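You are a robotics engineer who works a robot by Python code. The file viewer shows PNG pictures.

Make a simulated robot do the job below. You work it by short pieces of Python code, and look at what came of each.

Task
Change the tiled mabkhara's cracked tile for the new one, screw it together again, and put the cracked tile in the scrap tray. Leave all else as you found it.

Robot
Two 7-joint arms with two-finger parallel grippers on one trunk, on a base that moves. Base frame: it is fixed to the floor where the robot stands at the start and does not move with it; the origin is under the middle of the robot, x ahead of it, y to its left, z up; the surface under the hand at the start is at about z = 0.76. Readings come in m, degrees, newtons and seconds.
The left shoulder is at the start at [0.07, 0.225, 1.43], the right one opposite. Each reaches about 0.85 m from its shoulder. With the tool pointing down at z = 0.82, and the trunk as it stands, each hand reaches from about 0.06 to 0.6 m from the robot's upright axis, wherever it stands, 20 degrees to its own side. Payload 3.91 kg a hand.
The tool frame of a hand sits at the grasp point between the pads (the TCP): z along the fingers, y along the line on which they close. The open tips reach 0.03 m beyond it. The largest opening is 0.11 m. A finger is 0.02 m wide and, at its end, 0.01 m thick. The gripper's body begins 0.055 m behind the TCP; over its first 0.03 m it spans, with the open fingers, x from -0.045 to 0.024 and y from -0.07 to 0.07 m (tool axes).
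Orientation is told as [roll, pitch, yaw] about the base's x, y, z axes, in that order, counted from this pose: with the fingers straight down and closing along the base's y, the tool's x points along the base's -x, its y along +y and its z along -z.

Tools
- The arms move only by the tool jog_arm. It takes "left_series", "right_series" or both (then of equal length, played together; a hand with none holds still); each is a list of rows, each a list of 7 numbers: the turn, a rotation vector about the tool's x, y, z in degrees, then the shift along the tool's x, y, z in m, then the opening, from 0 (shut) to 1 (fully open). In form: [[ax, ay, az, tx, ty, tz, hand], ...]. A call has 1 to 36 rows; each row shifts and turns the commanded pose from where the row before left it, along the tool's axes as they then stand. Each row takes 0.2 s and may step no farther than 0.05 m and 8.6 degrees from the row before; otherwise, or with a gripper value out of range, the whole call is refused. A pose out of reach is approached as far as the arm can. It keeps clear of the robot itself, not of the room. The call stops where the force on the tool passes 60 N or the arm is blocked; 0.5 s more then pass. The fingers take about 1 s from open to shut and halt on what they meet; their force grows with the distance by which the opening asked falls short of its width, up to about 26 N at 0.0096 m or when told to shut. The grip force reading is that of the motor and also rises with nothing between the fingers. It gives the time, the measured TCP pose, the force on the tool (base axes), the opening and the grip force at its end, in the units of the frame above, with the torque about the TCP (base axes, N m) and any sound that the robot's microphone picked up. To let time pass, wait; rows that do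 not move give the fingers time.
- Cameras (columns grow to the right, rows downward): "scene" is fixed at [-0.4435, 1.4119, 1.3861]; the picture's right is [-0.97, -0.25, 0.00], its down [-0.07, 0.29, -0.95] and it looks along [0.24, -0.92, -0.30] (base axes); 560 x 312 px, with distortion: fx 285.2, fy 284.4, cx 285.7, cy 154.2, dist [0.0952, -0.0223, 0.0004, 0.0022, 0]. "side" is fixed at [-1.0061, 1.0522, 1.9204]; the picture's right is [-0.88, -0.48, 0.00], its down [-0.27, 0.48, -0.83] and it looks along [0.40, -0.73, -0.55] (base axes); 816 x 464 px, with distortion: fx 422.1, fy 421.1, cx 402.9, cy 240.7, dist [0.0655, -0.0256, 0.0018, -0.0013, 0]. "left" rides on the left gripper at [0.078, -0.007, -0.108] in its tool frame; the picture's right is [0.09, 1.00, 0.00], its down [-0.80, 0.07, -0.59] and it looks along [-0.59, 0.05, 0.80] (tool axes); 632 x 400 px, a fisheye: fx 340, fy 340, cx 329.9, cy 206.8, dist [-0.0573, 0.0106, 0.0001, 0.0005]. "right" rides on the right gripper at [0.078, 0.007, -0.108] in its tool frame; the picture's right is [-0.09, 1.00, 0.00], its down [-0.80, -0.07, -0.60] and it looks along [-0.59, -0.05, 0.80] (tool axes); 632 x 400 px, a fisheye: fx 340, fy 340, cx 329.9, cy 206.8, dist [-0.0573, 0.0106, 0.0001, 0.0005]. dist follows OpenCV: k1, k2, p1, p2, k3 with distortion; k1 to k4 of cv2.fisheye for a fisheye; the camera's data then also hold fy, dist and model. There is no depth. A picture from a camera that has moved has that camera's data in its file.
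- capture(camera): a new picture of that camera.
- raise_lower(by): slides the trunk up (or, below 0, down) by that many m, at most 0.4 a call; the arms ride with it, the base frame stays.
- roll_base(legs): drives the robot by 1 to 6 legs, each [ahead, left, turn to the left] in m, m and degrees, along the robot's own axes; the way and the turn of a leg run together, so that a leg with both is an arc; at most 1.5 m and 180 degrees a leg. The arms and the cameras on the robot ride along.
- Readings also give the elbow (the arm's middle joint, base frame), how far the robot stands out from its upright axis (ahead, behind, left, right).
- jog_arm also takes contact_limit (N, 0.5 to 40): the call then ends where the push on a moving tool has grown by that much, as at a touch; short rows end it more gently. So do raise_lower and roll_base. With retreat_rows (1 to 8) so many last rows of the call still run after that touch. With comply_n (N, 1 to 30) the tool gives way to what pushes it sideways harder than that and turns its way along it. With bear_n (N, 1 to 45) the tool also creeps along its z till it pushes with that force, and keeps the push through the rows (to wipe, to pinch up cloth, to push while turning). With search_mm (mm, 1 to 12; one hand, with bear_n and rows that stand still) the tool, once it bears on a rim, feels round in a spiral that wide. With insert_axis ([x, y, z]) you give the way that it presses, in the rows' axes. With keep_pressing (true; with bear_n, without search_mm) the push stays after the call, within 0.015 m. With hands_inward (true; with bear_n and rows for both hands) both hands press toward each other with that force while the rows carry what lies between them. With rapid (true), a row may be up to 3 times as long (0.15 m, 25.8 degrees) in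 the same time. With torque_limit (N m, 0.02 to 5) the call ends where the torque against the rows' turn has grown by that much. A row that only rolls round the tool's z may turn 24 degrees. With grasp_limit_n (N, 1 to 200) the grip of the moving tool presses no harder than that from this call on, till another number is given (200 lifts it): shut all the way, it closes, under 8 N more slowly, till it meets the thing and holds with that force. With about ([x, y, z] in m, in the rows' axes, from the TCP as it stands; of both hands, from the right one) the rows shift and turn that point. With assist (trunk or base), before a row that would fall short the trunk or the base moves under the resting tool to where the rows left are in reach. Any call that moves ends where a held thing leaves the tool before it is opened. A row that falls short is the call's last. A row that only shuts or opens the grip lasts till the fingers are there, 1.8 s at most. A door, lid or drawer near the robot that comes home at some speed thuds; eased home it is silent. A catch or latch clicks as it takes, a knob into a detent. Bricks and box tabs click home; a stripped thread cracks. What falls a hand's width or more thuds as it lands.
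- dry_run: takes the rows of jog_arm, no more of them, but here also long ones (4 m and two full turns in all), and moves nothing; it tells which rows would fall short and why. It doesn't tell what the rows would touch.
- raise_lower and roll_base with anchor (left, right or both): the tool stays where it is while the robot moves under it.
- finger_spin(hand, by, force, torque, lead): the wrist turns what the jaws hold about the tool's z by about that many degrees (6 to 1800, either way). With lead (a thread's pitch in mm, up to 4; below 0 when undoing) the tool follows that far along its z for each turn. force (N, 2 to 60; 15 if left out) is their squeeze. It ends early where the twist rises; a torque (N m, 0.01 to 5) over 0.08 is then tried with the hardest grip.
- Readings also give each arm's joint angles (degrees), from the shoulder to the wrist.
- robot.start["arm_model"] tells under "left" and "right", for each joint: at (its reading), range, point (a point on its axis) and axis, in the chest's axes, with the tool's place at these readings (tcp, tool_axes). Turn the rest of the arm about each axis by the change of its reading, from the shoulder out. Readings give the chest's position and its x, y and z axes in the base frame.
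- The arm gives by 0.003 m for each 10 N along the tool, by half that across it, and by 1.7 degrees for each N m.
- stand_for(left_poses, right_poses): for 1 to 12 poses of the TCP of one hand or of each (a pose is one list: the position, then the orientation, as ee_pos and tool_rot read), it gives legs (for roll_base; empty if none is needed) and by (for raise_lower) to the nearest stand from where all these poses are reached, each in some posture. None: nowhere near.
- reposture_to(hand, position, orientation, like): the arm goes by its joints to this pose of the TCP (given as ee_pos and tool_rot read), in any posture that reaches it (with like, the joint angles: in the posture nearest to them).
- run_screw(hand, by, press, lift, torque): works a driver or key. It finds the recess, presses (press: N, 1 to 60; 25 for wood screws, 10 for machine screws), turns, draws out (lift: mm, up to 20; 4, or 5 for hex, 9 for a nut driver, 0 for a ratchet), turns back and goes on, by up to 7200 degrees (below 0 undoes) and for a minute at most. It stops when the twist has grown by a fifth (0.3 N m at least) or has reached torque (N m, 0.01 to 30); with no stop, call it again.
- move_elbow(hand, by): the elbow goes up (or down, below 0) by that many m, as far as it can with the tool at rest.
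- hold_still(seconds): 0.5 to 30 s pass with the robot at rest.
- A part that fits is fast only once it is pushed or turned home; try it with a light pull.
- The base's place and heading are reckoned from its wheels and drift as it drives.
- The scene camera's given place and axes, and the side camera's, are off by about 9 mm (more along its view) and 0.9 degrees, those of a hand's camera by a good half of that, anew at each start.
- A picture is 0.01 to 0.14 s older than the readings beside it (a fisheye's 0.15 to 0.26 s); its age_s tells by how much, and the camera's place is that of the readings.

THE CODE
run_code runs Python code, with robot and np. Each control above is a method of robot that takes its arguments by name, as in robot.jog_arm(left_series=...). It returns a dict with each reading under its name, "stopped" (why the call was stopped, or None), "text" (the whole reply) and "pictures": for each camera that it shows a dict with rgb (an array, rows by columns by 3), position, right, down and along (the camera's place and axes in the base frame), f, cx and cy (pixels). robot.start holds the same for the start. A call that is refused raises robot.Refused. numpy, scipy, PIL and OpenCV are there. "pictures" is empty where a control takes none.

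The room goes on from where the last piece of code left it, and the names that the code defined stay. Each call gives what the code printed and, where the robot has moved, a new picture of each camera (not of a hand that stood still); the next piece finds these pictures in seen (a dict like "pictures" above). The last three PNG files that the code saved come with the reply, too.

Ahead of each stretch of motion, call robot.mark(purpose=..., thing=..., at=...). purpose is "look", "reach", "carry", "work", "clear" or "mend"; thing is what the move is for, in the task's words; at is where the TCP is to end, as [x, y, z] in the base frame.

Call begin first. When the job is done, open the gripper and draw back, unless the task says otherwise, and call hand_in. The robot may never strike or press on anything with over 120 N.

Request:
begin()

```text
The code runs in /workdir/runs/start0.
t: 0.0
left_ee_pos: [0.3453, 0.4331, 1.1046]
left_tool_rot: [-0.1, 0.1, 0.0]
left_force: [-0.1, -0.1, 0.3]
left_torque: [0.0, 0.01, 0.0]
left_finger_gap: 0.1103
left_finger_force: 0.0
left_joint angles: [1.9, 97.4, -18.9, 115.4, -71.4, -0.6, 113.9]
left_elbow: [0.0905, 0.5238, 1.4629]
right_ee_pos: [0.4441, -0.0065, 1.064]
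right_tool_rot: [-0.1, 0.1, 0.0]
right_force: [0.3, 0.3, -0.2]
right_torque: [-0.01, 0.0, 0.01]
right_finger_gap: 0.11
right_finger_force: 0.2
right_joint angles: [11.1, -6.8, -29.4, 98.6, -0.9, -111.4, 30.9]
right_elbow: [0.1432, -0.178, 1.142]
trunk travel left (down, up): [-0.925, 0.015]
robot x, y, heading: [-0.001, -0.0019, 0.1]
stands out: [0.495, 0.265, 0.594, 0.283]
chest position: [0.0044, 0.0039, 1.4303]
chest axes: [[1.0, 0.0, -0.0029], [0.0, 1.0, -0.0022], [0.0029, 0.0022, 1.0]]
at 0 s; pictures: scene, right, left, side
```

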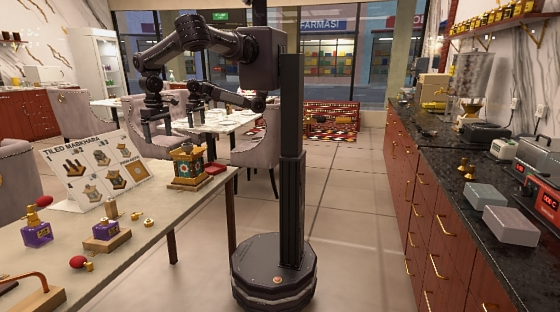

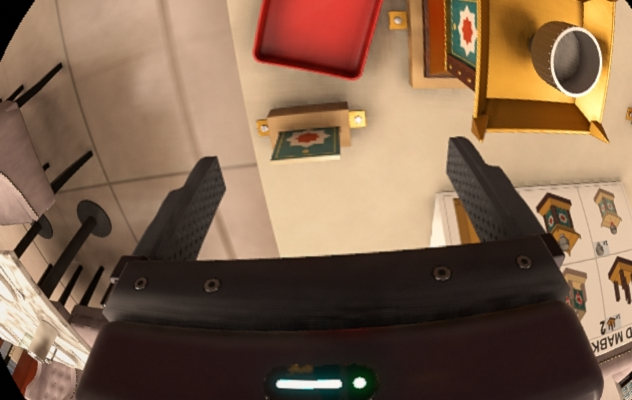

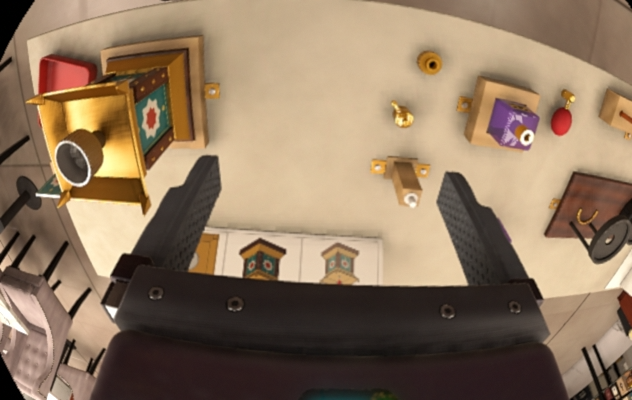

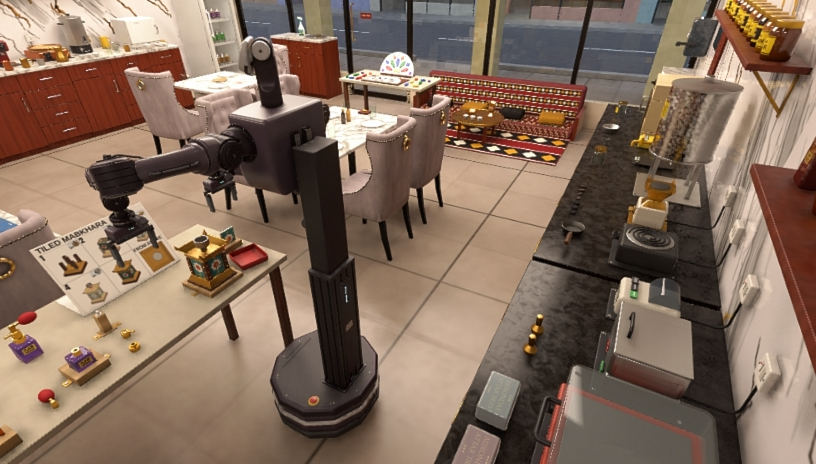

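```python
from PIL import Image
import cv2, os
print(robot.start.keys())
P=robot.start['pictures']
for k,v in P.items():
    print(k,{a:(b if a!='rgb' else b.shape) for a,b in v.items()})
def crop(p,box,s,name):
    im=Image.fromarray(p['rgb']).crop(box); im=im.resize((im.width*s,im.height*s),Image.LANCZOS); im.save(name)
crop(P['scene'],(20,110,250,290),5,'a.png')
crop(P['side'],(0,190,300,420),4,'b.png')
crop(P['right'],(230,0,632,400),3,'c.png')
print(robot.start['arm_model'])
print([m for m in dir(robot) if not m.startswith('_')])
```

```text
dict_keys(['stopped', 'text', 't', 'left_ee_pos', 'left_tool_rot', 'left_force', 'left_torque', 'left_finger_gap', 'left_finger_force', 'left_joint angles', 'left_elbow', 'right_ee_pos', 'right_tool_rot', 'right_force', 'right_torque', 'right_finger_gap', 'right_finger_force', 'right_joint angles', 'right_elbow', 'trunk travel left (down, up)', 'robot x, y, heading', 'stands out', 'chest position', 'chest axes', 'pictures', 'arm_model'])
scene {'position': array([-0.4435,  1.4119,  1.3861]), 'right': array([-0.9682, -0.2501,  0.    ]), 'down': array([-0.075 ,  0.2902, -0.954 ]), 'along': array([ 0.2386, -0.9237, -0.2997]), 'f': 285.2, 'cx': 285.7, 'cy': 154.2, 'fy': 284.4, 'dist': array([ 0.0952, -0.0223,  0.0004,  0.0022,  0.    ]), 'model': 'radial', 'age_s': 0.105, 'rgb': (312, 560, 3)}
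right {'position': array([3.6690e-01, 1.0000e-03, 1.1741e+00]), 'right': array([ 0.09  ,  0.9959, -0.0013]), 'down': array([ 0.8015, -0.0717,  0.5936]), 'along': array([ 0.5912, -0.0545, -0.8048]), 'f': 340.0, 'cx': 329.9, 'cy': 206.8, 'fy': 340.0, 'dist': array([-0.0573,  0.0106,  0.0001,  0.0005]), 'model': 'fisheye', 'age_s': 0.235, 'rgb': (400, 632, 3)}
left {'position': array([0.2686, 0.4255, 1.215 ]), 'right': array([-8.810e-02,  9.961e-01, -8.000e-04]), 'down': array([0.8015, 0.0714, 0.5936]), 'along': array([ 0.5914,  0.0516, -0.8047]), 'f': 340.0, 'cx': 329.9, 'cy': 206.8, 'fy': 340.0, 'dist': array([-0.0573,  0.0106,  0.0001,  0.0005]), 'model': 'fisheye', 'age_s': 0.189, 'rgb': (400, 632, 3)}
side {'position': array([-1.0061,  1.0522,  1.9204]), 'right': array([-0.8757, -0.4828,  0.    ]), 'down': array([-0.2664,  0.4833, -0.8339]), 'along': array([ 0.4026, -0.7303, -0.5519]), 'f': 422.1, 'cx': 402.9, 'cy': 240.7, 'fy': 421.1, 'dist': array([ 0.0655, -0.0256,  0.0018, -0.0013,  0.    ]), 'model': 'radial', 'age_s': 0.111, 'rgb': (464, 816, 3)}
{'left': {'at': [1.86, 97.36, -18.93, 115.38, -71.43, -0.59, 113.94], 'range': [[-66.0, 170.0], [-23.0, 147.0], [-147.0, 147.0], [2.0, 144.0], [-84.0, 84.0], [-115.0, 115.0], [-172.0, 172.0]], 'point': [[0.0659, 0.1519, 0.0007], [0.0659, 0.2219, 0.0009], [0.0655, 0.3111, 0.0126], [0.0837, 0.5201, 0.0342], [0.3387, 0.4282, -0.056], [0.3387, 0.4277, -0.131], [0.3389, 0.4279, -0.186]], 'axis': [[0.0, -1.0, -0.0022], [0.9994, -0.0001, 0.0354], [0.0045, -0.9915, -0.1302], [-0.2911, 0.1233, -0.9487], [-0.4059, -0.9139, 0.0058], [-0.9139, 0.4059, -0.0025], [-0.0042, -0.0032, 1.0]], 'slides': [False, False, False, False, False, False, False], 'tcp': [0.3395, 0.4283, -0.321], 'tool_axes': [[-1.0, 0.0001, -0.0042], [0.0001, 1.0, 0.0032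], [0.0042, 0.0032, -1.0]]}, 'right': {'at': [11.12, -6.75, -29.37, 98.56, -0.93, -111.41, 30.94], 'range': [[-66.0, 170.0], [-23.0, 147.0], [-147.0, 147.0], [2.0, 144.0], [-84.0, 84.0], [-115.0, 115.0], [-172.0, 172.0]], 'point': [[0.0659, -0.1581, 0.0], [0.0659, -0.2281, -0.0001], [0.0834, -0.2174, -0.0877], [0.141, -0.1825, -0.2876], [0.3768, -0.0466, -0.2006], [0.4366, -0.0108, -0.1728], [0.4369, -0.0107, -0.2278]], 'axis': [[0.0, -1.0, -0.0022], [-0.9807, 0.0004, -0.1957], [0.1943, 0.1197, -0.9736], [0.501, -0.8654, -0.0064], [0.3176, 0.1908, -0.9288], [0.514, -0.8578, -0.0004], [0.0049, 0.0034, -1.0]], 'slides': [False, False, False, False, False, False, False], 'tcp': [0.4375, -0.0102, -0.3628], 'tool_axes': [[-1.0, 0.0001, -0.0049], [0.0001, 1.0, 0.0034], [0.0049, 0.0034, -1.0]]}}
['Refused', 'start']
at 0 s; pictures: a.png, b.png, c.png
```

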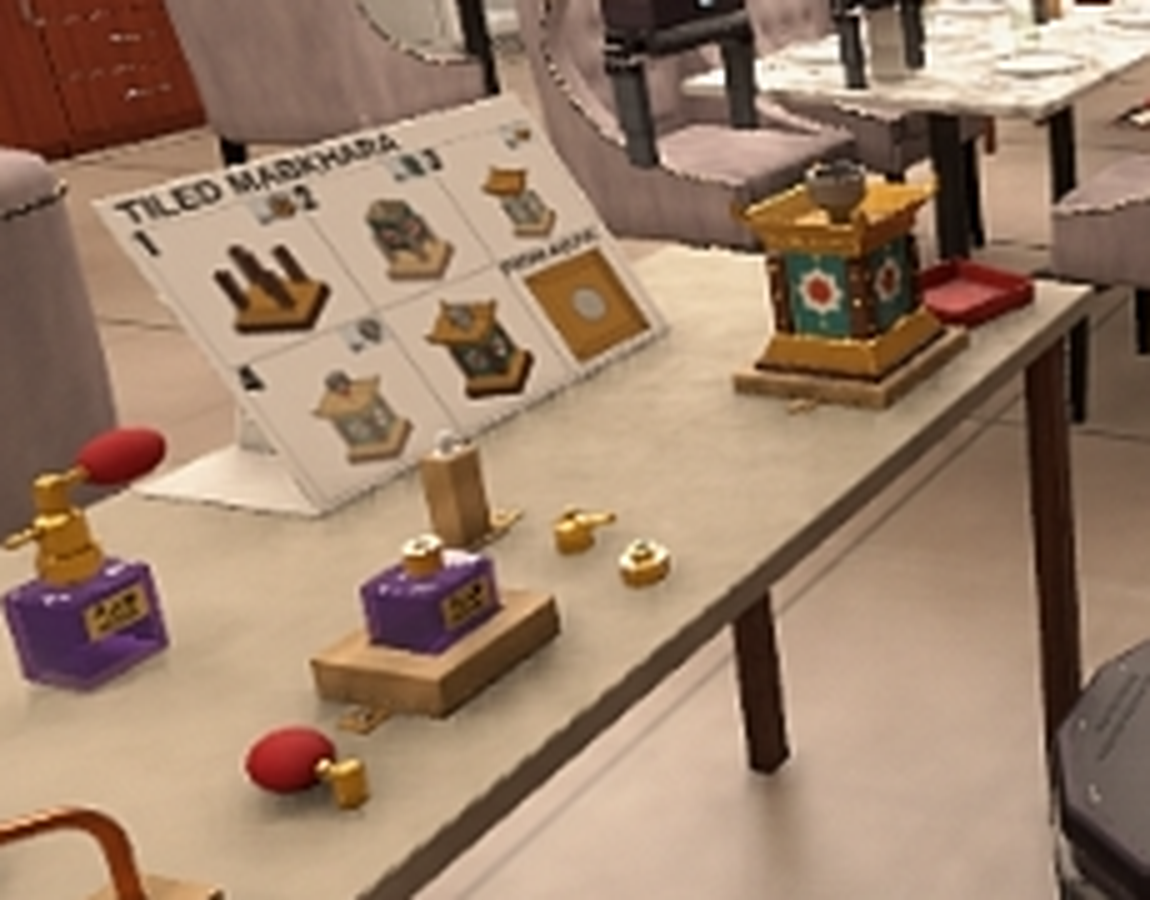

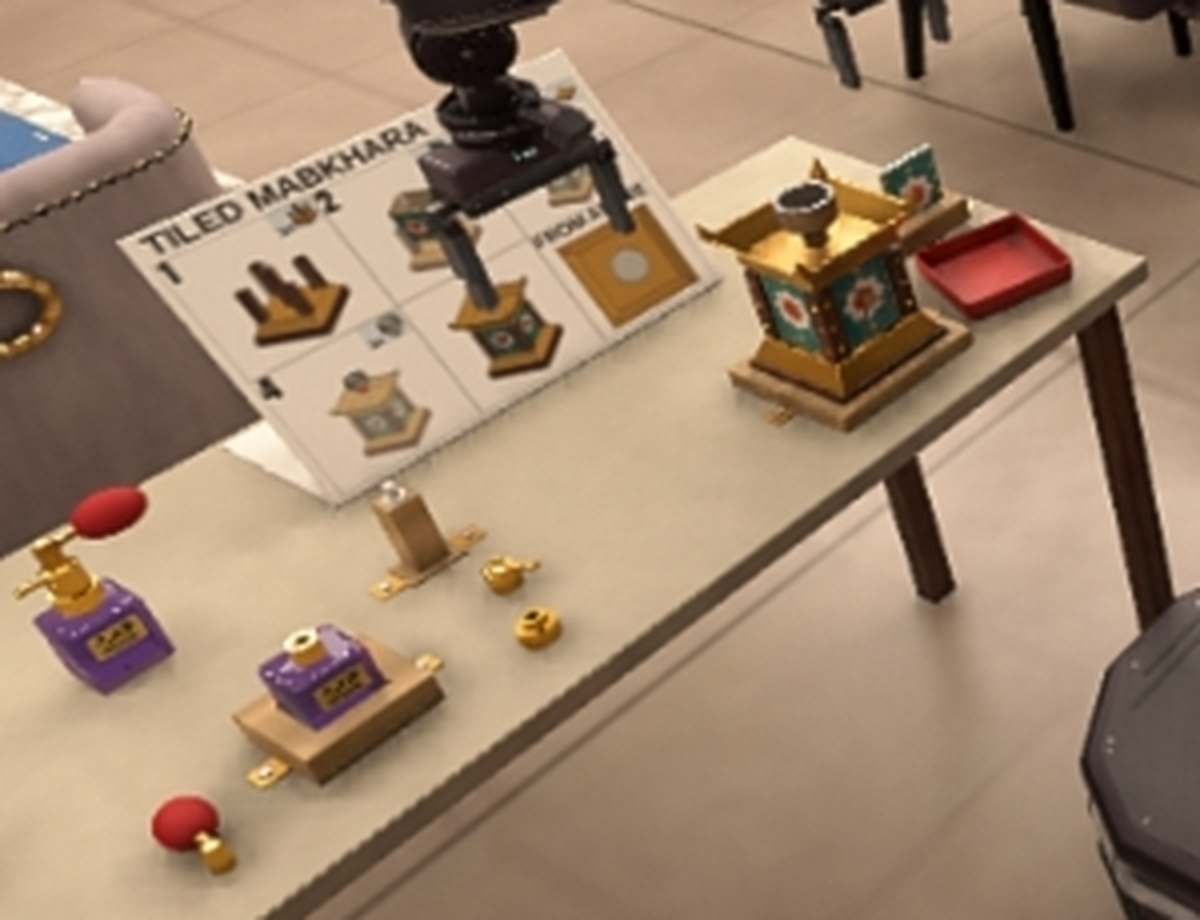

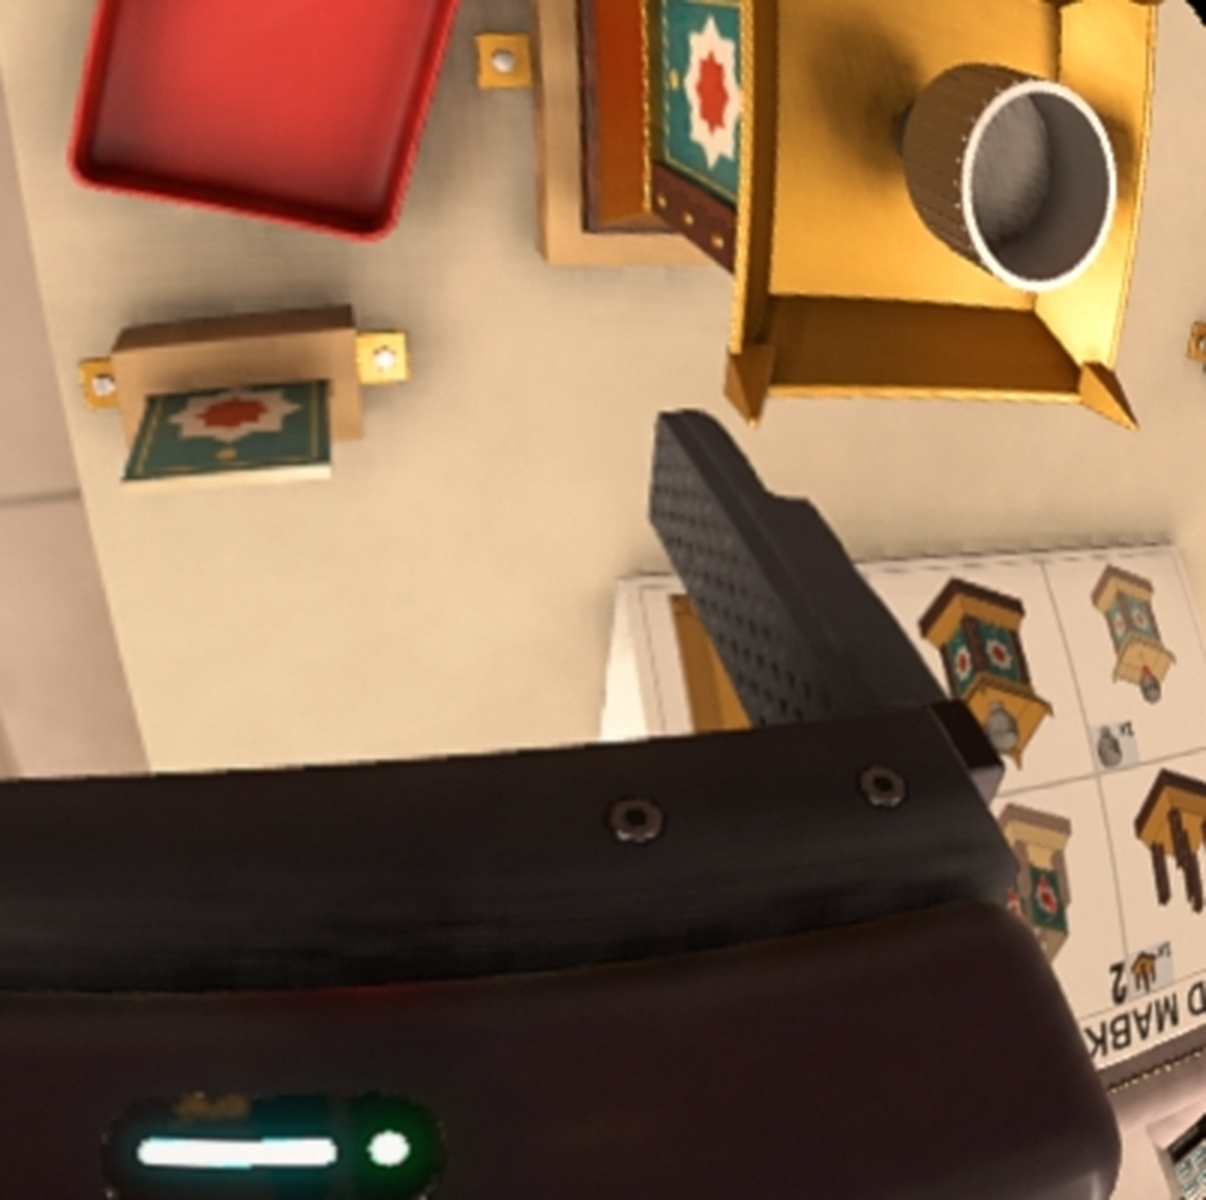

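```python
crop(P['left'],(10,20,250,230),5,'a.png')
crop(P['side'],(165,215,280,305),10,'b.png')
crop(P['scene'],(155,135,235,200),14,'c.png')
```

```text
at 0 s; pictures: a.png, b.png, c.png
```

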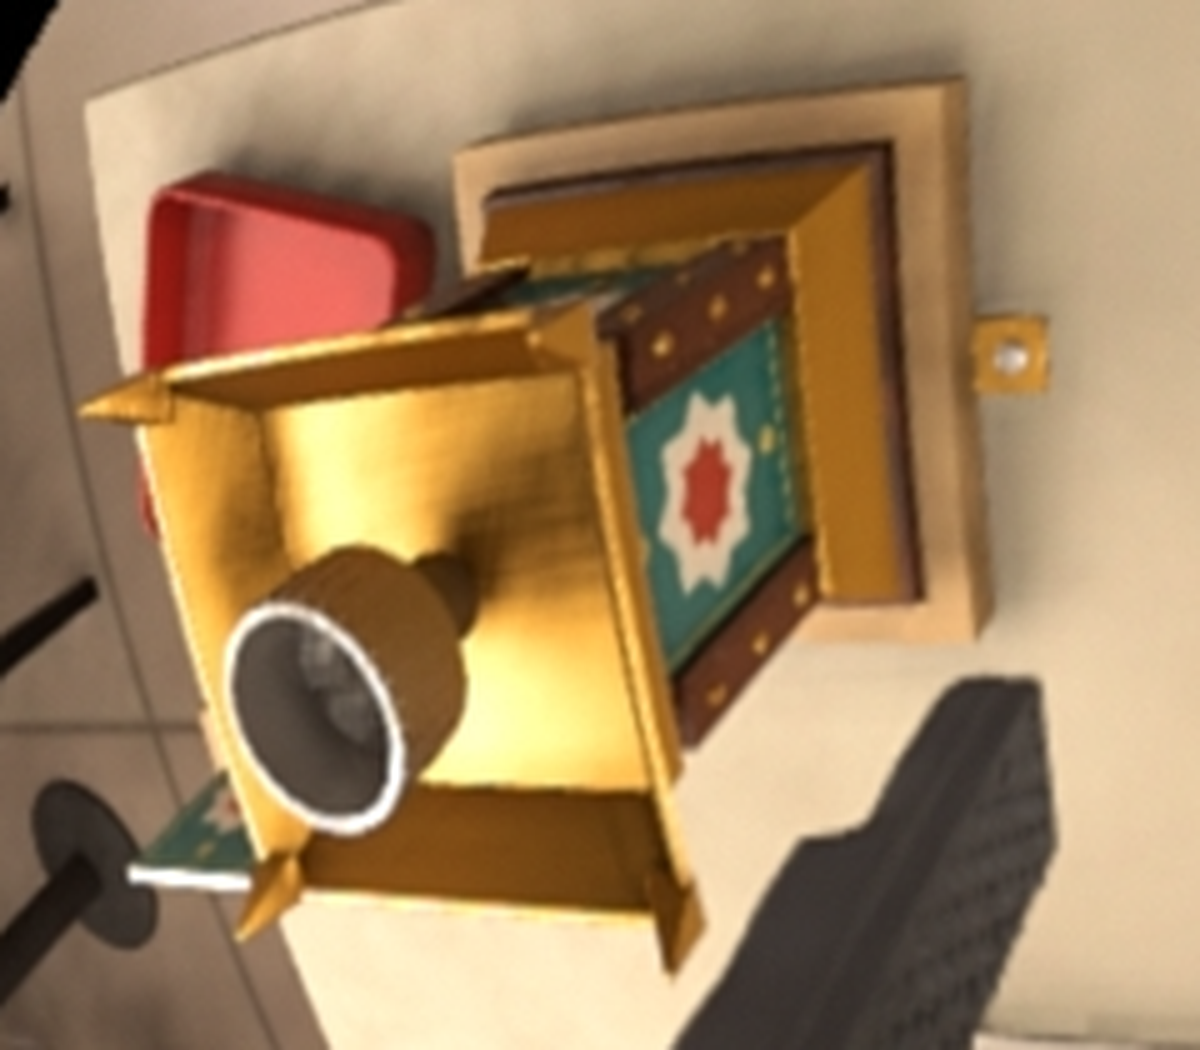

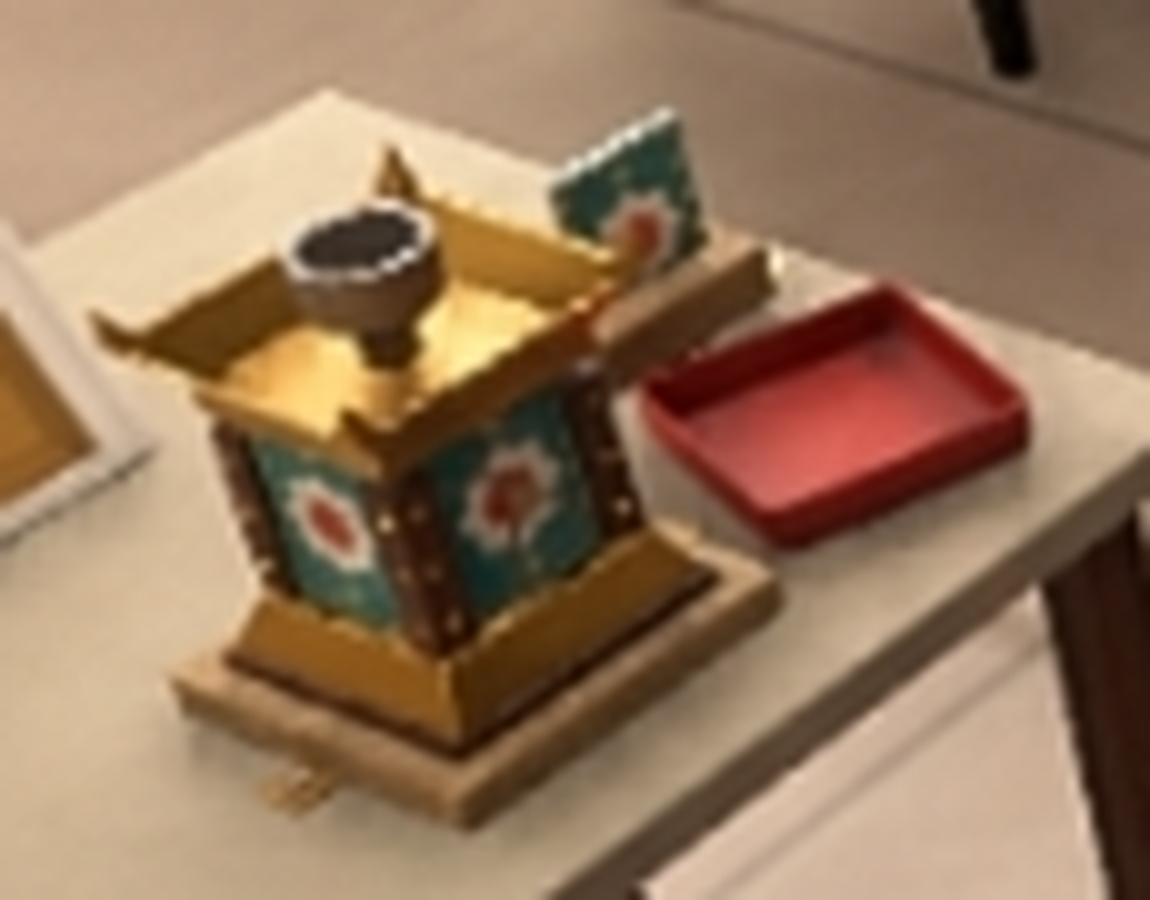

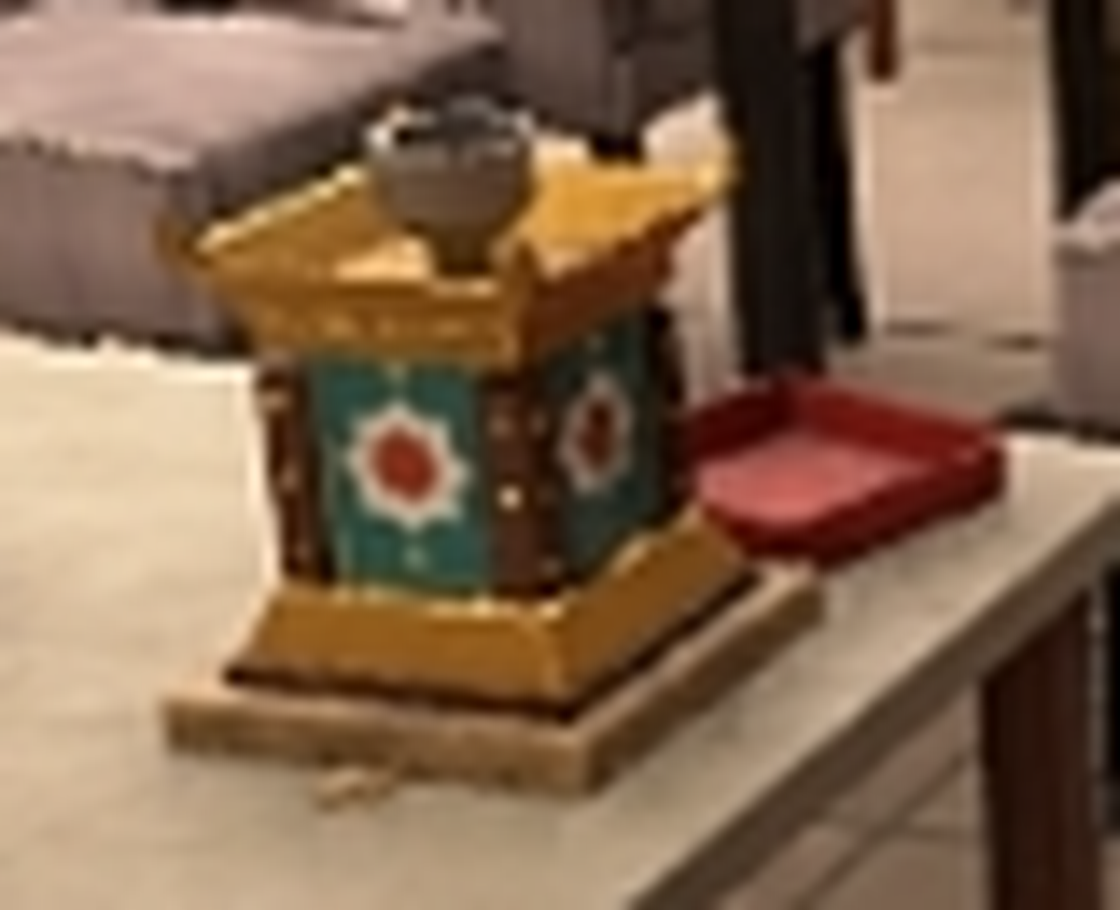

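```python
from scipy.spatial.transform import Rotation as Rot
from scipy.optimize import least_squares
def K(p): return np.array([[p['f'],0,p['cx']],[0,p['fy'],p['cy']],[0,0,1.]])
def Rc(p):
    M=np.array([p['right'],p['down'],p['along']]).T
    u,s,vt=np.linalg.svd(M); return u@vt
def rayc(p,uv):
    uv=np.array(uv,float).reshape(1,1,2)
    if p['model']=='fisheye':
        x=(uv[0,0,0]-p['cx'])/p['f']; y=(uv[0,0,1]-p['cy'])/p['fy']; td=np.hypot(x,y); k=p['dist']; t=td
        for i in range(20):
            f=t*(1+k[0]*t**2+k[1]*t**4+k[2]*t**6+k[3]*t**8)-td
            t-=f/(1+3*k[0]*t**2+5*k[1]*t**4+7*k[2]*t**6+9*k[3]*t**8)
        return np.array([np.sin(t)*x/td,np.sin(t)*y/td,np.cos(t)])
    n=cv2.undistortPoints(uv,K(p),np.array(p['dist']))[0,0]
    d=np.array([n[0],n[1],1]); return d/np.linalg.norm(d)
def ray(p,uv): return np.array(p['position']),Rc(p)@rayc(p,uv)
def projc(p,c):
    c=np.atleast_2d(c)
    if p['model']=='fisheye':
        r=np.hypot(c[:,0],c[:,1]); t=np.arctan2(r,c[:,2]); k=p['dist']
        td=t*(1+k[0]*t**2+k[1]*t**4+k[2]*t**6+k[3]*t**8)
        return np.c_[p['cx']+p['f']*td*c[:,0]/r,p['cy']+p['fy']*td*c[:,1]/r]
    return cv2.projectPoints(c.reshape(-1,1,3),np.zeros(3),np.zeros(3),K(p),np.array(p['dist']))[0][:,0]
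def proj(p,X):
    return projc(p,(np.atleast_2d(X)-p['position'])@Rc(p))
def onz(p,uv,z):
    o,d=ray(p,uv); return o+d*(z-o[2])/d[2]
def tri(obs):
    A=np.zeros((3,3));b=np.zeros(3)
    for p,uv in obs:
        o,d=ray(p,uv); M=np.eye(3)-np.outer(d,d); A+=M;b+=M@o
    X=np.linalg.solve(A,b)
    return X.round(4),[ (proj(p,X)[0]-uv).round(1) for p,uv in obs]
np.set_printoptions(suppress=True,precision=4,linewidth=150)
L,R,S,C=P['left'],P['right'],P['side'],P['scene']
def cl(x,y): return (10+x/5-.5,20+y/5-.5)
def cr(x,y): return (230+x/3-.5,y/3-.5)
def cs(x,y): return (165+x/10-.5,215+y/10-.5)
def cc(x,y): return (155+x/14-.5,135+y/14-.5)
print('cup rim',tri([(L,cl(315,716)),(R,cr(1039,184))]),tri([(L,cl(315,716)),(R,cr(1039,184)),(S,cs(362,240)),(C,cc(452,130))]))
print('spike +x -y',tri([(L,cl(238,940)),(R,cr(753,427))]))
print('spike +x +y',tri([(L,cl(672,975)),(R,cr(1137,430))]))
print('tile top +y',tri([(L,cl(130,875)),(R,cr(124,482))]))
print('screw +y',tri([(L,cl(1010,357)),(S,cs(297,790))]), onz(L,cl(1010,357),.765))
for n,uv in dict(a=(965,78),b=(455,155),c=(978,640)).items(): print(n,onz(L,cl(*uv),.775))
print(onz(R,cr(548,262),.775),onz(R,cr(503,60),.765))
for uv in [(125,482),(330,477),(148,397),(330,382),(113,352),(355,327),(362,437),(385,357),(103,383)]: print(uv,onz(R,cr(*uv),.78),onz(R,cr(*uv),.84))
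for uv in [(72,175),(390,235),(455,5),(100,5)]: print(uv,onz(R,cr(*uv),.78))
```

```text
cup rim (array([0.4051, 0.1745, 0.977 ]), [array([-0.9, -5.1]), array([1.7, 7.2])]) (array([0.4017, 0.1751, 0.9844]), [array([-5.3, -4.3]), array([8.8, 5.9]), array([ 1. , -2.2]), array([-1.1,  2.8])])
spike +x -y (array([0.4774, 0.1037, 0.9647]), [array([-0.5, -4.1]), array([1.6, 6.7])])
spike +x +y (array([0.4752, 0.2471, 0.9652]), [array([-0.3, -3.4]), array([0.8, 3.8])])
tile top +y (array([ 0.534 , -0.0744,  0.8686]), [array([-0.7, -3.9]), array([1.9, 6.4])])
screw +y (array([0.4158, 0.2678, 0.7506]), [array([2.7, 0.7]), array([ 1. , -0.6])]) [0.4102 0.2686 0.765 ]
a [0.3249 0.2604 0.775 ]
b [0.3295 0.0814 0.775 ]
c [0.4976 0.2558 0.775 ]
[0.4868 0.0911 0.775 ] [0.4012 0.077  0.765 ]
(125, 482) [ 0.5726 -0.0966  0.78  ] [ 0.5413 -0.0818  0.84  ]
(330, 477) [ 0.579 -0.006  0.78 ] [ 0.5467 -0.005   0.84  ]
(148, 397) [ 0.5328 -0.0796  0.78  ] [ 0.5076 -0.0673  0.84  ]
(330, 382) [ 0.5337 -0.0025  0.78  ] [ 0.5083 -0.002   0.84  ]
(113, 352) [ 0.5104 -0.0911  0.78  ] [ 0.4886 -0.0771  0.84  ]
(355, 327) [0.5098 0.0096 0.78  ] [0.488  0.0083 0.84  ]
(362, 437) [0.5606 0.0092 0.78  ] [0.5311 0.0079 0.84  ]
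(385, 357) [0.5241 0.021  0.78  ] [0.5001 0.018  0.84  ]
(103, 383) [ 0.524  -0.0978  0.78  ] [ 0.5001 -0.0828  0.84  ]
(72, 175) [ 0.4318 -0.0955  0.78  ]
(390, 235) [0.4711 0.0262 0.78  ]
(455, 5) [0.3771 0.0571 0.78  ]
(100, 5) [ 0.3636 -0.0749  0.78  ]
at 0 s; pictures: none, as the robot has not moved
```

```python
R0=np.diag([-1.,1,-1])
def Rrpy(rpy): return Rot.from_euler('xyz',rpy,degrees=True).as_matrix()@R0
def rpyR(M): return Rot.from_matrix(M@R0.T).as_euler('xyz',degrees=True)
def pose(r,h): return np.array(r[h+'_ee_pos'],float),Rrpy(r[h+'_tool_rot'])
for h in ['left','right']:
    p,M=pose(robot.start,h); c=P[h]
    print(h,M.T@(c['position']-p)); print(M.T@Rc(c))
from PIL import ImageDraw
def view(p,box,s,name=None,pts=None,grid=None,gain=1.0,gamma=1.0,lines=None):
    a=p['rgb'].astype(float)/255
    a=(np.clip(a*gain,0,1)**gamma*255).astype(np.uint8)
    im=Image.fromarray(a).crop(box); im=im.resize((im.width*s,im.height*s),Image.BICUBIC)
    d=ImageDraw.Draw(im)
    f=lambda u,v:((u-box[0]+.5)*s,(v-box[1]+.5)*s)
    if grid:
        for u in range((box[0]//grid+1)*grid,box[2],grid):
            x=f(u,0)[0]; d.line([(x,0),(x,8)],fill=(0,255,255)); d.text((x+2,8),str(u),fill=(0,255,255))
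        for v in range((box[1]//grid+1)*grid,box[3],grid):
            y=f(0,v)[1]; d.line([(0,y),(8,y)],fill=(0,255,255)); d.text((10,y-5),str(v),fill=(0,255,255))
    if pts is not None:
        for u,v in pts:
            x,y=f(u,v); d.ellipse([x-2,y-2,x+2,y+2],fill=(0,255,0))
    if lines is not None:
        for l in lines: d.line([f(u,v) for u,v in l],fill=(0,255,255),width=1)
    if name: im.save(name)
    return im
for h,n in [('left','a.png'),('right','b.png')]:
    p,M=pose(robot.start,h)
    X=np.array([[x,y,z] for x in(-.01,.01) for y in (-.055,.055) for z in (.03,0.0)])
    view(P[h],(90,120,580,330),3,n,pts=proj(P[h],p+X@M.T),grid=20,gamma=.6)
```

```text
left [ 0.0769 -0.0078 -0.1103]
[[ 0.0881 -0.8005 -0.5928]
 [ 0.9961  0.0703  0.053 ]
 [-0.0008 -0.5952  0.8036]]
right [ 0.0774  0.0073 -0.11  ]
[[-0.09   -0.8005 -0.5925]
 [ 0.9959 -0.0727 -0.0531]
 [-0.0006 -0.5949  0.8038]]
at 0 s; pictures: a.png, b.png
```

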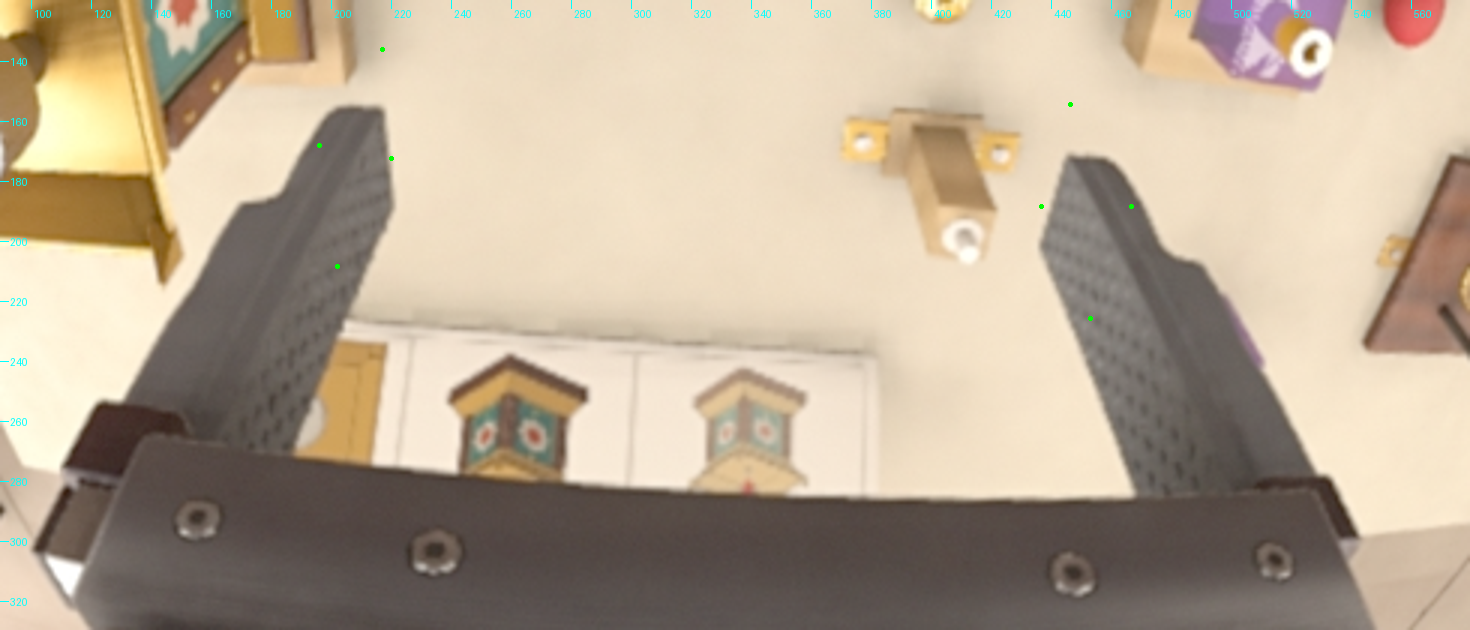

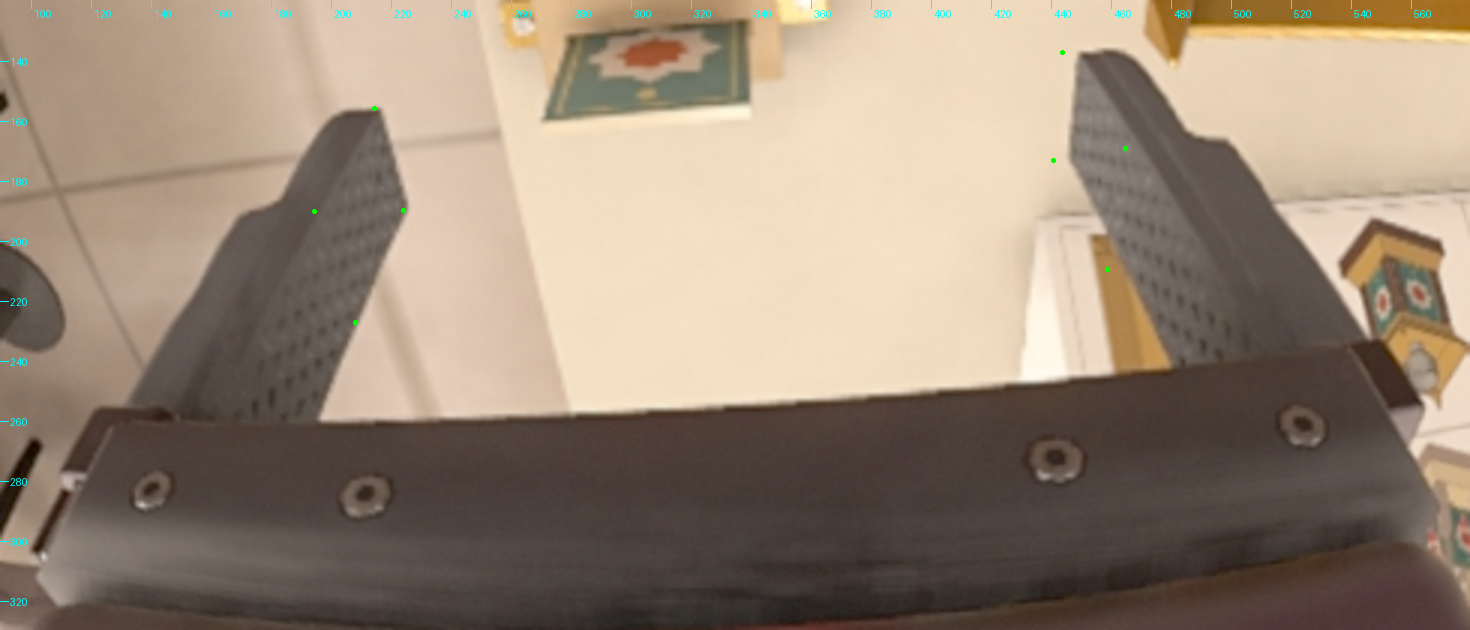

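```python
def g3(x,y): return (90+x/3-.5,120+y/3-.5)
TIP=[(.01,-.055,.03),(-.01,-.055,.03),(.01,.055,.03),(-.01,.055,.03)]
fing={'left':[g3(383,108),g3(393,205),g3(1069,156),g3(1040,245)],'right':[g3(381,109),g3(408,205),g3(1079,53),g3(1070,158)]}
scr={'left':[g3(198,520),g3(435,552),g3(1073,574),g3(1274,561)],'right':[g3(152,490),g3(366,496),g3(1056,458),g3(1303,425)]}
NOM={}
for h in ['left','right']:
    p,M=pose(robot.start,h); c=P[h]; NOM[h]=(M.T@(c['position']-p),M.T@Rc(c))
V={'L0':('left',L),'R0':('right',R),'S':('side',S),'C':('scene',C)}
OBS={'cup':{'L0':cl(315,716),'R0':cr(1039,184),'S':cs(362,240),'C':cc(452,130)},
'sp_pm':{'L0':cl(238,940),'R0':cr(753,427),'S':cs(390,145)},
'sp_pp':{'L0':cl(672,975),'R0':cr(1137,430),'S':cs(92,312),'C':cc(155,205)},
'sp_mm':{'L0':cl(80,412),'S':cs(645,215),'C':cc(730,130)},
'tile_m':{'L0':cl(130,875),'R0':cr(124,482),'S':cs(672,110)},
'tile_p':{'R0':cr(330,474),'S':cs(552,182)},
'scr_p':{'L0':cl(1010,357),'S':cs(297,790),'C':cc(355,785)},
'b_mp':{'L0':cl(948,85),'S':cs(462,790),'C':cc(585,745)},
'b_mm':{'L0':cl(455,155),'S':cs(780,575),'C':cc(818,572)},
'b_pp':{'L0':cl(978,640),'S':cs(172,680),'C':cc(165,705)},
'tab':{'L0':cl(86,102),'S':(1146/4-.5,190+258/4-.5),'C':(20+1092/5-.5,110+287/5-.5)},
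}
CAL={k:np.zeros(6) for k in ['left','right','side','scene']}
def fix(cam,p,cal=None):
    c=(cal or CAL)[cam]; Rn=Rc(p); q=dict(p); q['position']=np.array(p['position'])+Rn@c[:3]
    M=Rn@Rot.from_rotvec(c[3:]).as_matrix(); q['right'],q['down'],q['along']=M.T; return q
def toolcam(h,cal=None):
    t,M=NOM[h]; q=dict(P[h]); q['position']=t; q['right'],q['down'],q['along']=M.T; return fix(h,q,cal)
PT={}
EXTRA=[]
def BA(verbose=True):
    names=list(OBS); cams=list(CAL)
    x0=np.concatenate([CAL[c] for c in cams]+[[.024,.05,-.062,.024,.027,-.068],[0.01,0.03,0.055,0]]+[tri([(fix(*V[v]),uv) for v,uv in OBS[n].items()])[0] for n in names])
    def un(x): return {c:x[6*i:6*i+6] for i,c in enumerate(cams)},x[24:30],x[30:34],{n:x[34+3*i:37+3*i] for i,n in enumerate(names)}
    def f(x,show=False):
        cal,s,fg,pts=un(x); r=[]
        for c in cams:
            k=1 if c in('left','right') else 1.8
            r+=list(cal[c][:3]/(.0035*k))+list(cal[c][3:]/(np.radians(.4)*k))
        r+=[(fg[0]-.01)/.001,(fg[1]-.03)/.001,(fg[2]-.055)/.0005,fg[3]/.0003]
        for h in fing:
            tc=toolcam(h,cal)
            T=[(a*fg[0]+fg[3],b*fg[2],fg[1]) for b in(-1,1) for a in (1,-1)]
            e=(proj(tc,T)-fing[h]); r+=list(e.ravel()/.7)
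            e2=proj(tc,[s[:3]*[1,-1,1],s[3:]*[1,-1,1],s[3:],s[:3]])-scr[h]; r+=list(e2.ravel()/.5)
            if show: print(h,e.round(1).tolist(),e2.round(1).tolist())
        FV={v:fix(*V[v],cal) for v in V}
        for n in names:
            es={}
            for v,uv in OBS[n].items():
                e=proj(FV[v],pts[n])[0]-uv; r+=list(e/.7); es[v]=e.round(1).tolist()
            if show: print(n,pts[n].round(4),es)
        for fn in EXTRA: r+=list(fn(cal,pts,FV))
        return np.array(r)
    o=least_squares(f,x0,loss='soft_l1',f_scale=2,x_scale=.001)
    cal,s,fg,pts=un(o.x); CAL.update(cal); PT.update(pts)
    if verbose:
        f(o.x,True); print(s,fg)
        for c in cams: print(c,(cal[c][:3]*1000).round(1),np.degrees(cal[c][3:]).round(2))
BA()
```

```text
left [[-0.1, -0.0], [0.1, 0.2], [-0.5, -0.6], [0.1, 0.4]] [[-0.0, -0.2], [0.1, 0.0], [-0.1, 0.1], [0.1, 0.1]]
right [[-0.2, -0.1], [-0.0, 0.0], [0.0, 0.5], [-0.0, -0.5]] [[-0.0, 0.1], [0.0, -0.3], [0.2, 0.1], [-0.2, 0.1]]
cup [0.4016 0.1715 0.9724] {'L0': [-0.2, -0.3], 'R0': [0.0, 0.2], 'S': [-0.1, 0.2], 'C': [0.0, 0.4]}
sp_pm [0.4737 0.1    0.9609] {'L0': [0.2, 0.1], 'R0': [-0.0, -0.1], 'S': [0.0, -0.6]}
sp_pp [0.4728 0.2435 0.9604] {'L0': [0.1, 0.6], 'R0': [-0.1, -0.6], 'S': [-0.2, -0.4], 'C': [-0.0, 0.2]}
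sp_mm [0.3315 0.0973 0.9587] {'L0': [-0.3, 0.1], 'S': [-0.3, 1.2], 'C': [0.4, 0.2]}
tile_m [ 0.5291 -0.0784  0.8644] {'L0': [-0.1, -0.7], 'R0': [0.2, 0.4], 'S': [0.4, -0.2]}
tile_p [ 0.5338 -0.0073  0.8614] {'R0': [-0.0, -0.0], 'S': [-0.3, -0.0]}
scr_p [0.4033 0.2667 0.7558] {'L0': [0.3, 0.1], 'S': [0.6, -0.3], 'C': [0.1, -0.1]}
b_mp [0.3167 0.2577 0.7778] {'L0': [-0.3, -0.1], 'S': [-0.5, 0.8], 'C': [-0.1, -0.1]}
b_mm [0.3185 0.0849 0.7747] {'L0': [0.2, 0.0], 'S': [0.2, -0.3], 'C': [0.0, -0.0]}
b_pp [0.4881 0.2552 0.7728] {'L0': [0.0, -0.0], 'S': [0.2, -0.1], 'C': [-0.3, -0.1]}
tab [ 0.2641 -0.1264  0.7552] {'L0': [0.1, 0.0], 'S': [0.2, 0.1], 'C': [-0.1, -0.4]}
[ 0.0249  0.0436 -0.0642  0.025   0.0239 -0.0643] [ 0.0093  0.0297  0.0551 -0.    ]
left [ 0.5 -7.8 -2.2] [-0.03 -0.18  0.52]
right [-1.   0.6  2.3] [ 0.14 -0.25 -0.17]
side [-0.3  1.5 -1.2] [-0.04  0.31  0.29]
scene [-0.3  2.6  0.5] [-0.69 -0.07 -0.27]
at 0 s; pictures: none, as the robot has not moved
```

```python
from scipy.spatial.transform import Slerp
LAST={'r':robot.start}
def cur(h): return pose(LAST['r'],h)
OP={'left':1.0,'right':1.0}
def mkrows(p,M,o,wps,step=.035,astep=7.5,ease=True):
    """wps: list of (pos, R or rpy, opening[, nrows])"""
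    rows=[]
    for w in wps:
        q=np.array(w[0],float); N=w[1]
        N=M if N is None else (np.array(N) if np.shape(N)==(3,3) else Rrpy(N))
        o2=o if w[2] is None else w[2]
        rv=Rot.from_matrix(M.T@N).as_rotvec()
        n=w[3] if len(w)>3 else max(1,int(np.ceil(max(np.linalg.norm(q-p)/step,np.degrees(np.linalg.norm(rv))/astep))))
        p0,M0,o0=p.copy(),M.copy(),o
        for i in range(1,n+1):
            s=i/n
            pn=p0+(q-p0)*s; Mn=M0@Rot.from_rotvec(rv*s).as_matrix()
            rows.append([*np.degrees(Rot.from_matrix(M.T@Mn).as_rotvec()),*(M.T@(pn-p)),float(o0+(o2-o0)*s)])
            p,M=pn,Mn
        o=o2
    return [[float(v) for v in r] for r in rows],o
def plan(h,wps,**k):
    p,M=cur(h); return mkrows(p,M,OP[h],wps,**k)[0]
def rep(r,hs=('left','right')):
    print('t',r['t'],'stopped',r['stopped'])
    for h in hs: print(h,r[h+'_ee_pos'],r[h+'_tool_rot'],'F',r[h+'_force'],'T',r[h+'_torque'],'gap',r[h+'_finger_gap'],r[h+'_finger_force'],'q',r[h+'_joint angles'])
    for k in r:
        if 'sound' in k or 'heard' in k: print(k,r[k])
def jog(left=None,right=None,full=False,**k):
    a={}
    if left and right:
        n=max(len(left),len(right))
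        left=left+[[0]*6+[left[-1][6]]]*(n-len(left)); right=right+[[0]*6+[right[-1][6]]]*(n-len(right))
    if left: a['left_series']=left
    if right: a['right_series']=right
    r=robot.jog_arm(**a,**k); LAST['r']=r
    if left: OP['left']=left[-1][6]
    if right: OP['right']=right[-1][6]
    if full: print(r['text'])
    else: rep(r,[h for h,x in(('left',left),('right',right)) if x])
    return r
rows=plan('right',[((.4016,.1715,1.035),(0,0,45),.72)],step=.03)
print(len(rows)); print(robot.dry_run(right_series=rows)['text'])
```

```text
7
right hand would fall short: row 1, 2, 3, 4, 5, 6, 7 (row 1: the arm would meet the robot's body; short by 0.017 m and 4.0 degrees; another posture of the arm reaches the last pose; with assist the robot looks for a place from which the rows are in reach)
at 0 s; pictures: scene, side
```

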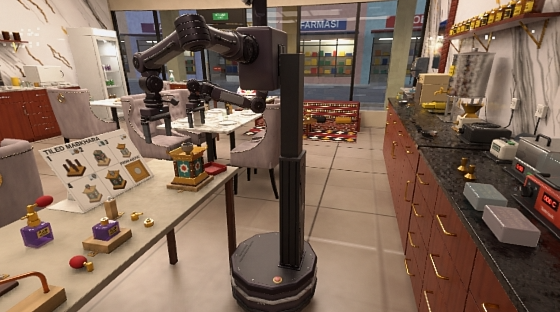

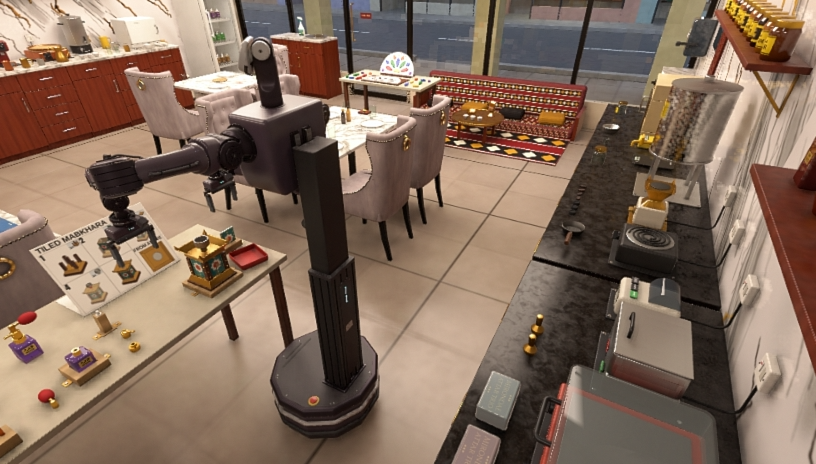

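```python
AM=robot.start['arm_model']
def fk(h,q,r=None,allp=False):
    r=r or LAST['r']; m=AM[h]; T=np.eye(4); pts=[]
    for i in range(7):
        a=np.array(m['axis'][i]); a/=np.linalg.norm(a); p=np.array(m['point'][i])
        pts.append((T@np.r_[p,1])[:3])
        A=np.eye(4); A[:3,:3]=Rot.from_rotvec(a*np.radians(q[i]-m['at'][i])).as_matrix(); A[:3,3]=p-A[:3,:3]@p
        T=T@A
    Cx=np.array(r['chest axes']).T; c=np.array(r['chest position'])
    pos=c+Cx@(T@np.r_[m['tcp'],1])[:3]; M=Cx@T[:3,:3]@np.array(m['tool_axes']).T
    if allp: return pos,M,np.array([c+Cx@p for p in pts])
    return pos,M
for h in AM: 
    a=fk(h,robot.start[h+'_joint angles']); print(a[0],rpyR(a[1]))
def ik(h,pos,rpy,q0,w=.002):
    M=Rrpy(rpy) if np.shape(rpy)==(3,) else rpy; rg=np.array(AM[h]['range'])
    def f(q):
        p,N=fk(h,q); return np.r_[(p-pos)*1000,np.degrees(Rot.from_matrix(N@M.T).as_rotvec())*3,(q-q0)*w]
    o=least_squares(f,np.clip(q0,rg[:,0]+1,rg[:,1]-1),bounds=(rg[:,0],rg[:,1]))
    return o.x.round(1),round(float(np.linalg.norm(o.fun[:6])),1),fk(h,o.x,allp=True)[2][3].round(3)
rng=np.random.default_rng(0)
for h in ['right']:
  for yaw in (0,45):
    print(h,yaw)
    for q2 in (10,30,50,70,90):
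        q0=np.array([30,q2,-40,90,0,-60,30.]); print(ik(h,np.array([.4016,.1715,1.0]),(0,0,yaw),q0,w=.02))
def dry(h,wps,**k):
    rows=plan(h,wps,**k); 
    t=robot.dry_run(**{h+'_series':rows})['text']; print(len(rows),t[:600])
dry('left',[((.4016,.1715,1.035),(0,0,-45),.72),((.4016,.1715,.97),None,None)],step=.045)
for yaw in (90,-90):
    dry('left',[((.36,.1715,1.0),(0,0,yaw),.72),((.36,.1715,.89),None,None),((.36,.1715,1.0),None,None),((.53,-.04,1.0),None,None),((.53,-.04,.86),None,None)],step=.049,astep=8.5)
```

```text
[0.3435 0.4316 1.1078] [ 0.0886 -0.1732 -0.0671]
[ 0.4407 -0.0065  1.0666] [ 0.1466 -0.1357  0.0448]
right 0
(array([ 18.5, -20.8, -48.4,  68.2,   7.9, -95.8,  43.7]), 0.0, array([ 0.17 , -0.104,  1.174]))
(array([ 18.5, -20.8, -48.3,  68.2,   7.7, -95.8,  43.9]), 0.0, array([ 0.17 , -0.104,  1.174]))
(array([ 18.5, -20.8, -48.3,  68.2,   7.4, -95.8,  44.1]), 0.0, array([ 0.17 , -0.104,  1.174]))
(array([ 18.5, -20.8, -48.2,  68.2,   7.2, -95.8,  44.3]), 0.0, array([ 0.17 , -0.104,  1.174]))
(array([ 18.5, -20.8, -48.2,  68.2,   7. , -95.8,  44.4]), 0.0, array([ 0.17 , -0.104,  1.174]))
right 45
(array([ 18.6, -20.9, -44.1,  68. , -11.6, -95.8,  14.4]), 0.0, array([ 0.172, -0.104,  1.174]))
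(array([ 18.6, -20.9, -44.2,  68. , -11.3, -95.8,  14.1]), 0.0, array([ 0.172, -0.104,  1.174]))
(array([ 18.6, -20.9, -44.2,  68. , -11. , -95.8,  13.9]), 0.0, array([ 0.172, -0.104,  1.174]))
(array([ 41.9, -23. , -48.1,  44.5, -84. , -72.3,  88.7]), 1.5, array([ 0.261, -0.093,  1.238]))
(array([ 18.6, -20.8, -44.4,  68.1, -10.4, -95.8,  13.4]), 0.0, array([ 0.172, -0.104,  1.174]))
9 every row is in reach
26 left hand would fall short: row 6, 7, 8, 9, 10, 11, 18, 19, 20, 21, 22, 23 (row 6: joint 5, 7 at its end (1 is at the shoulder); short by 0.022 m and 7.0 degrees; the last pose is in reach with the trunk moved by -0.45 m; with assist the robot looks for a place from which the rows are in reach)
26 left hand would fall short: row 20, 21, 22, 23, 24, 25, 26 (row 20: the arm would meet the other arm; short by 0.035 m and 0.0 degrees; the last pose is in reach with the trunk moved by -0.2 m; with assist the robot looks for a place from which the rows are in reach)
at 0 s; pictures: scene, side
```

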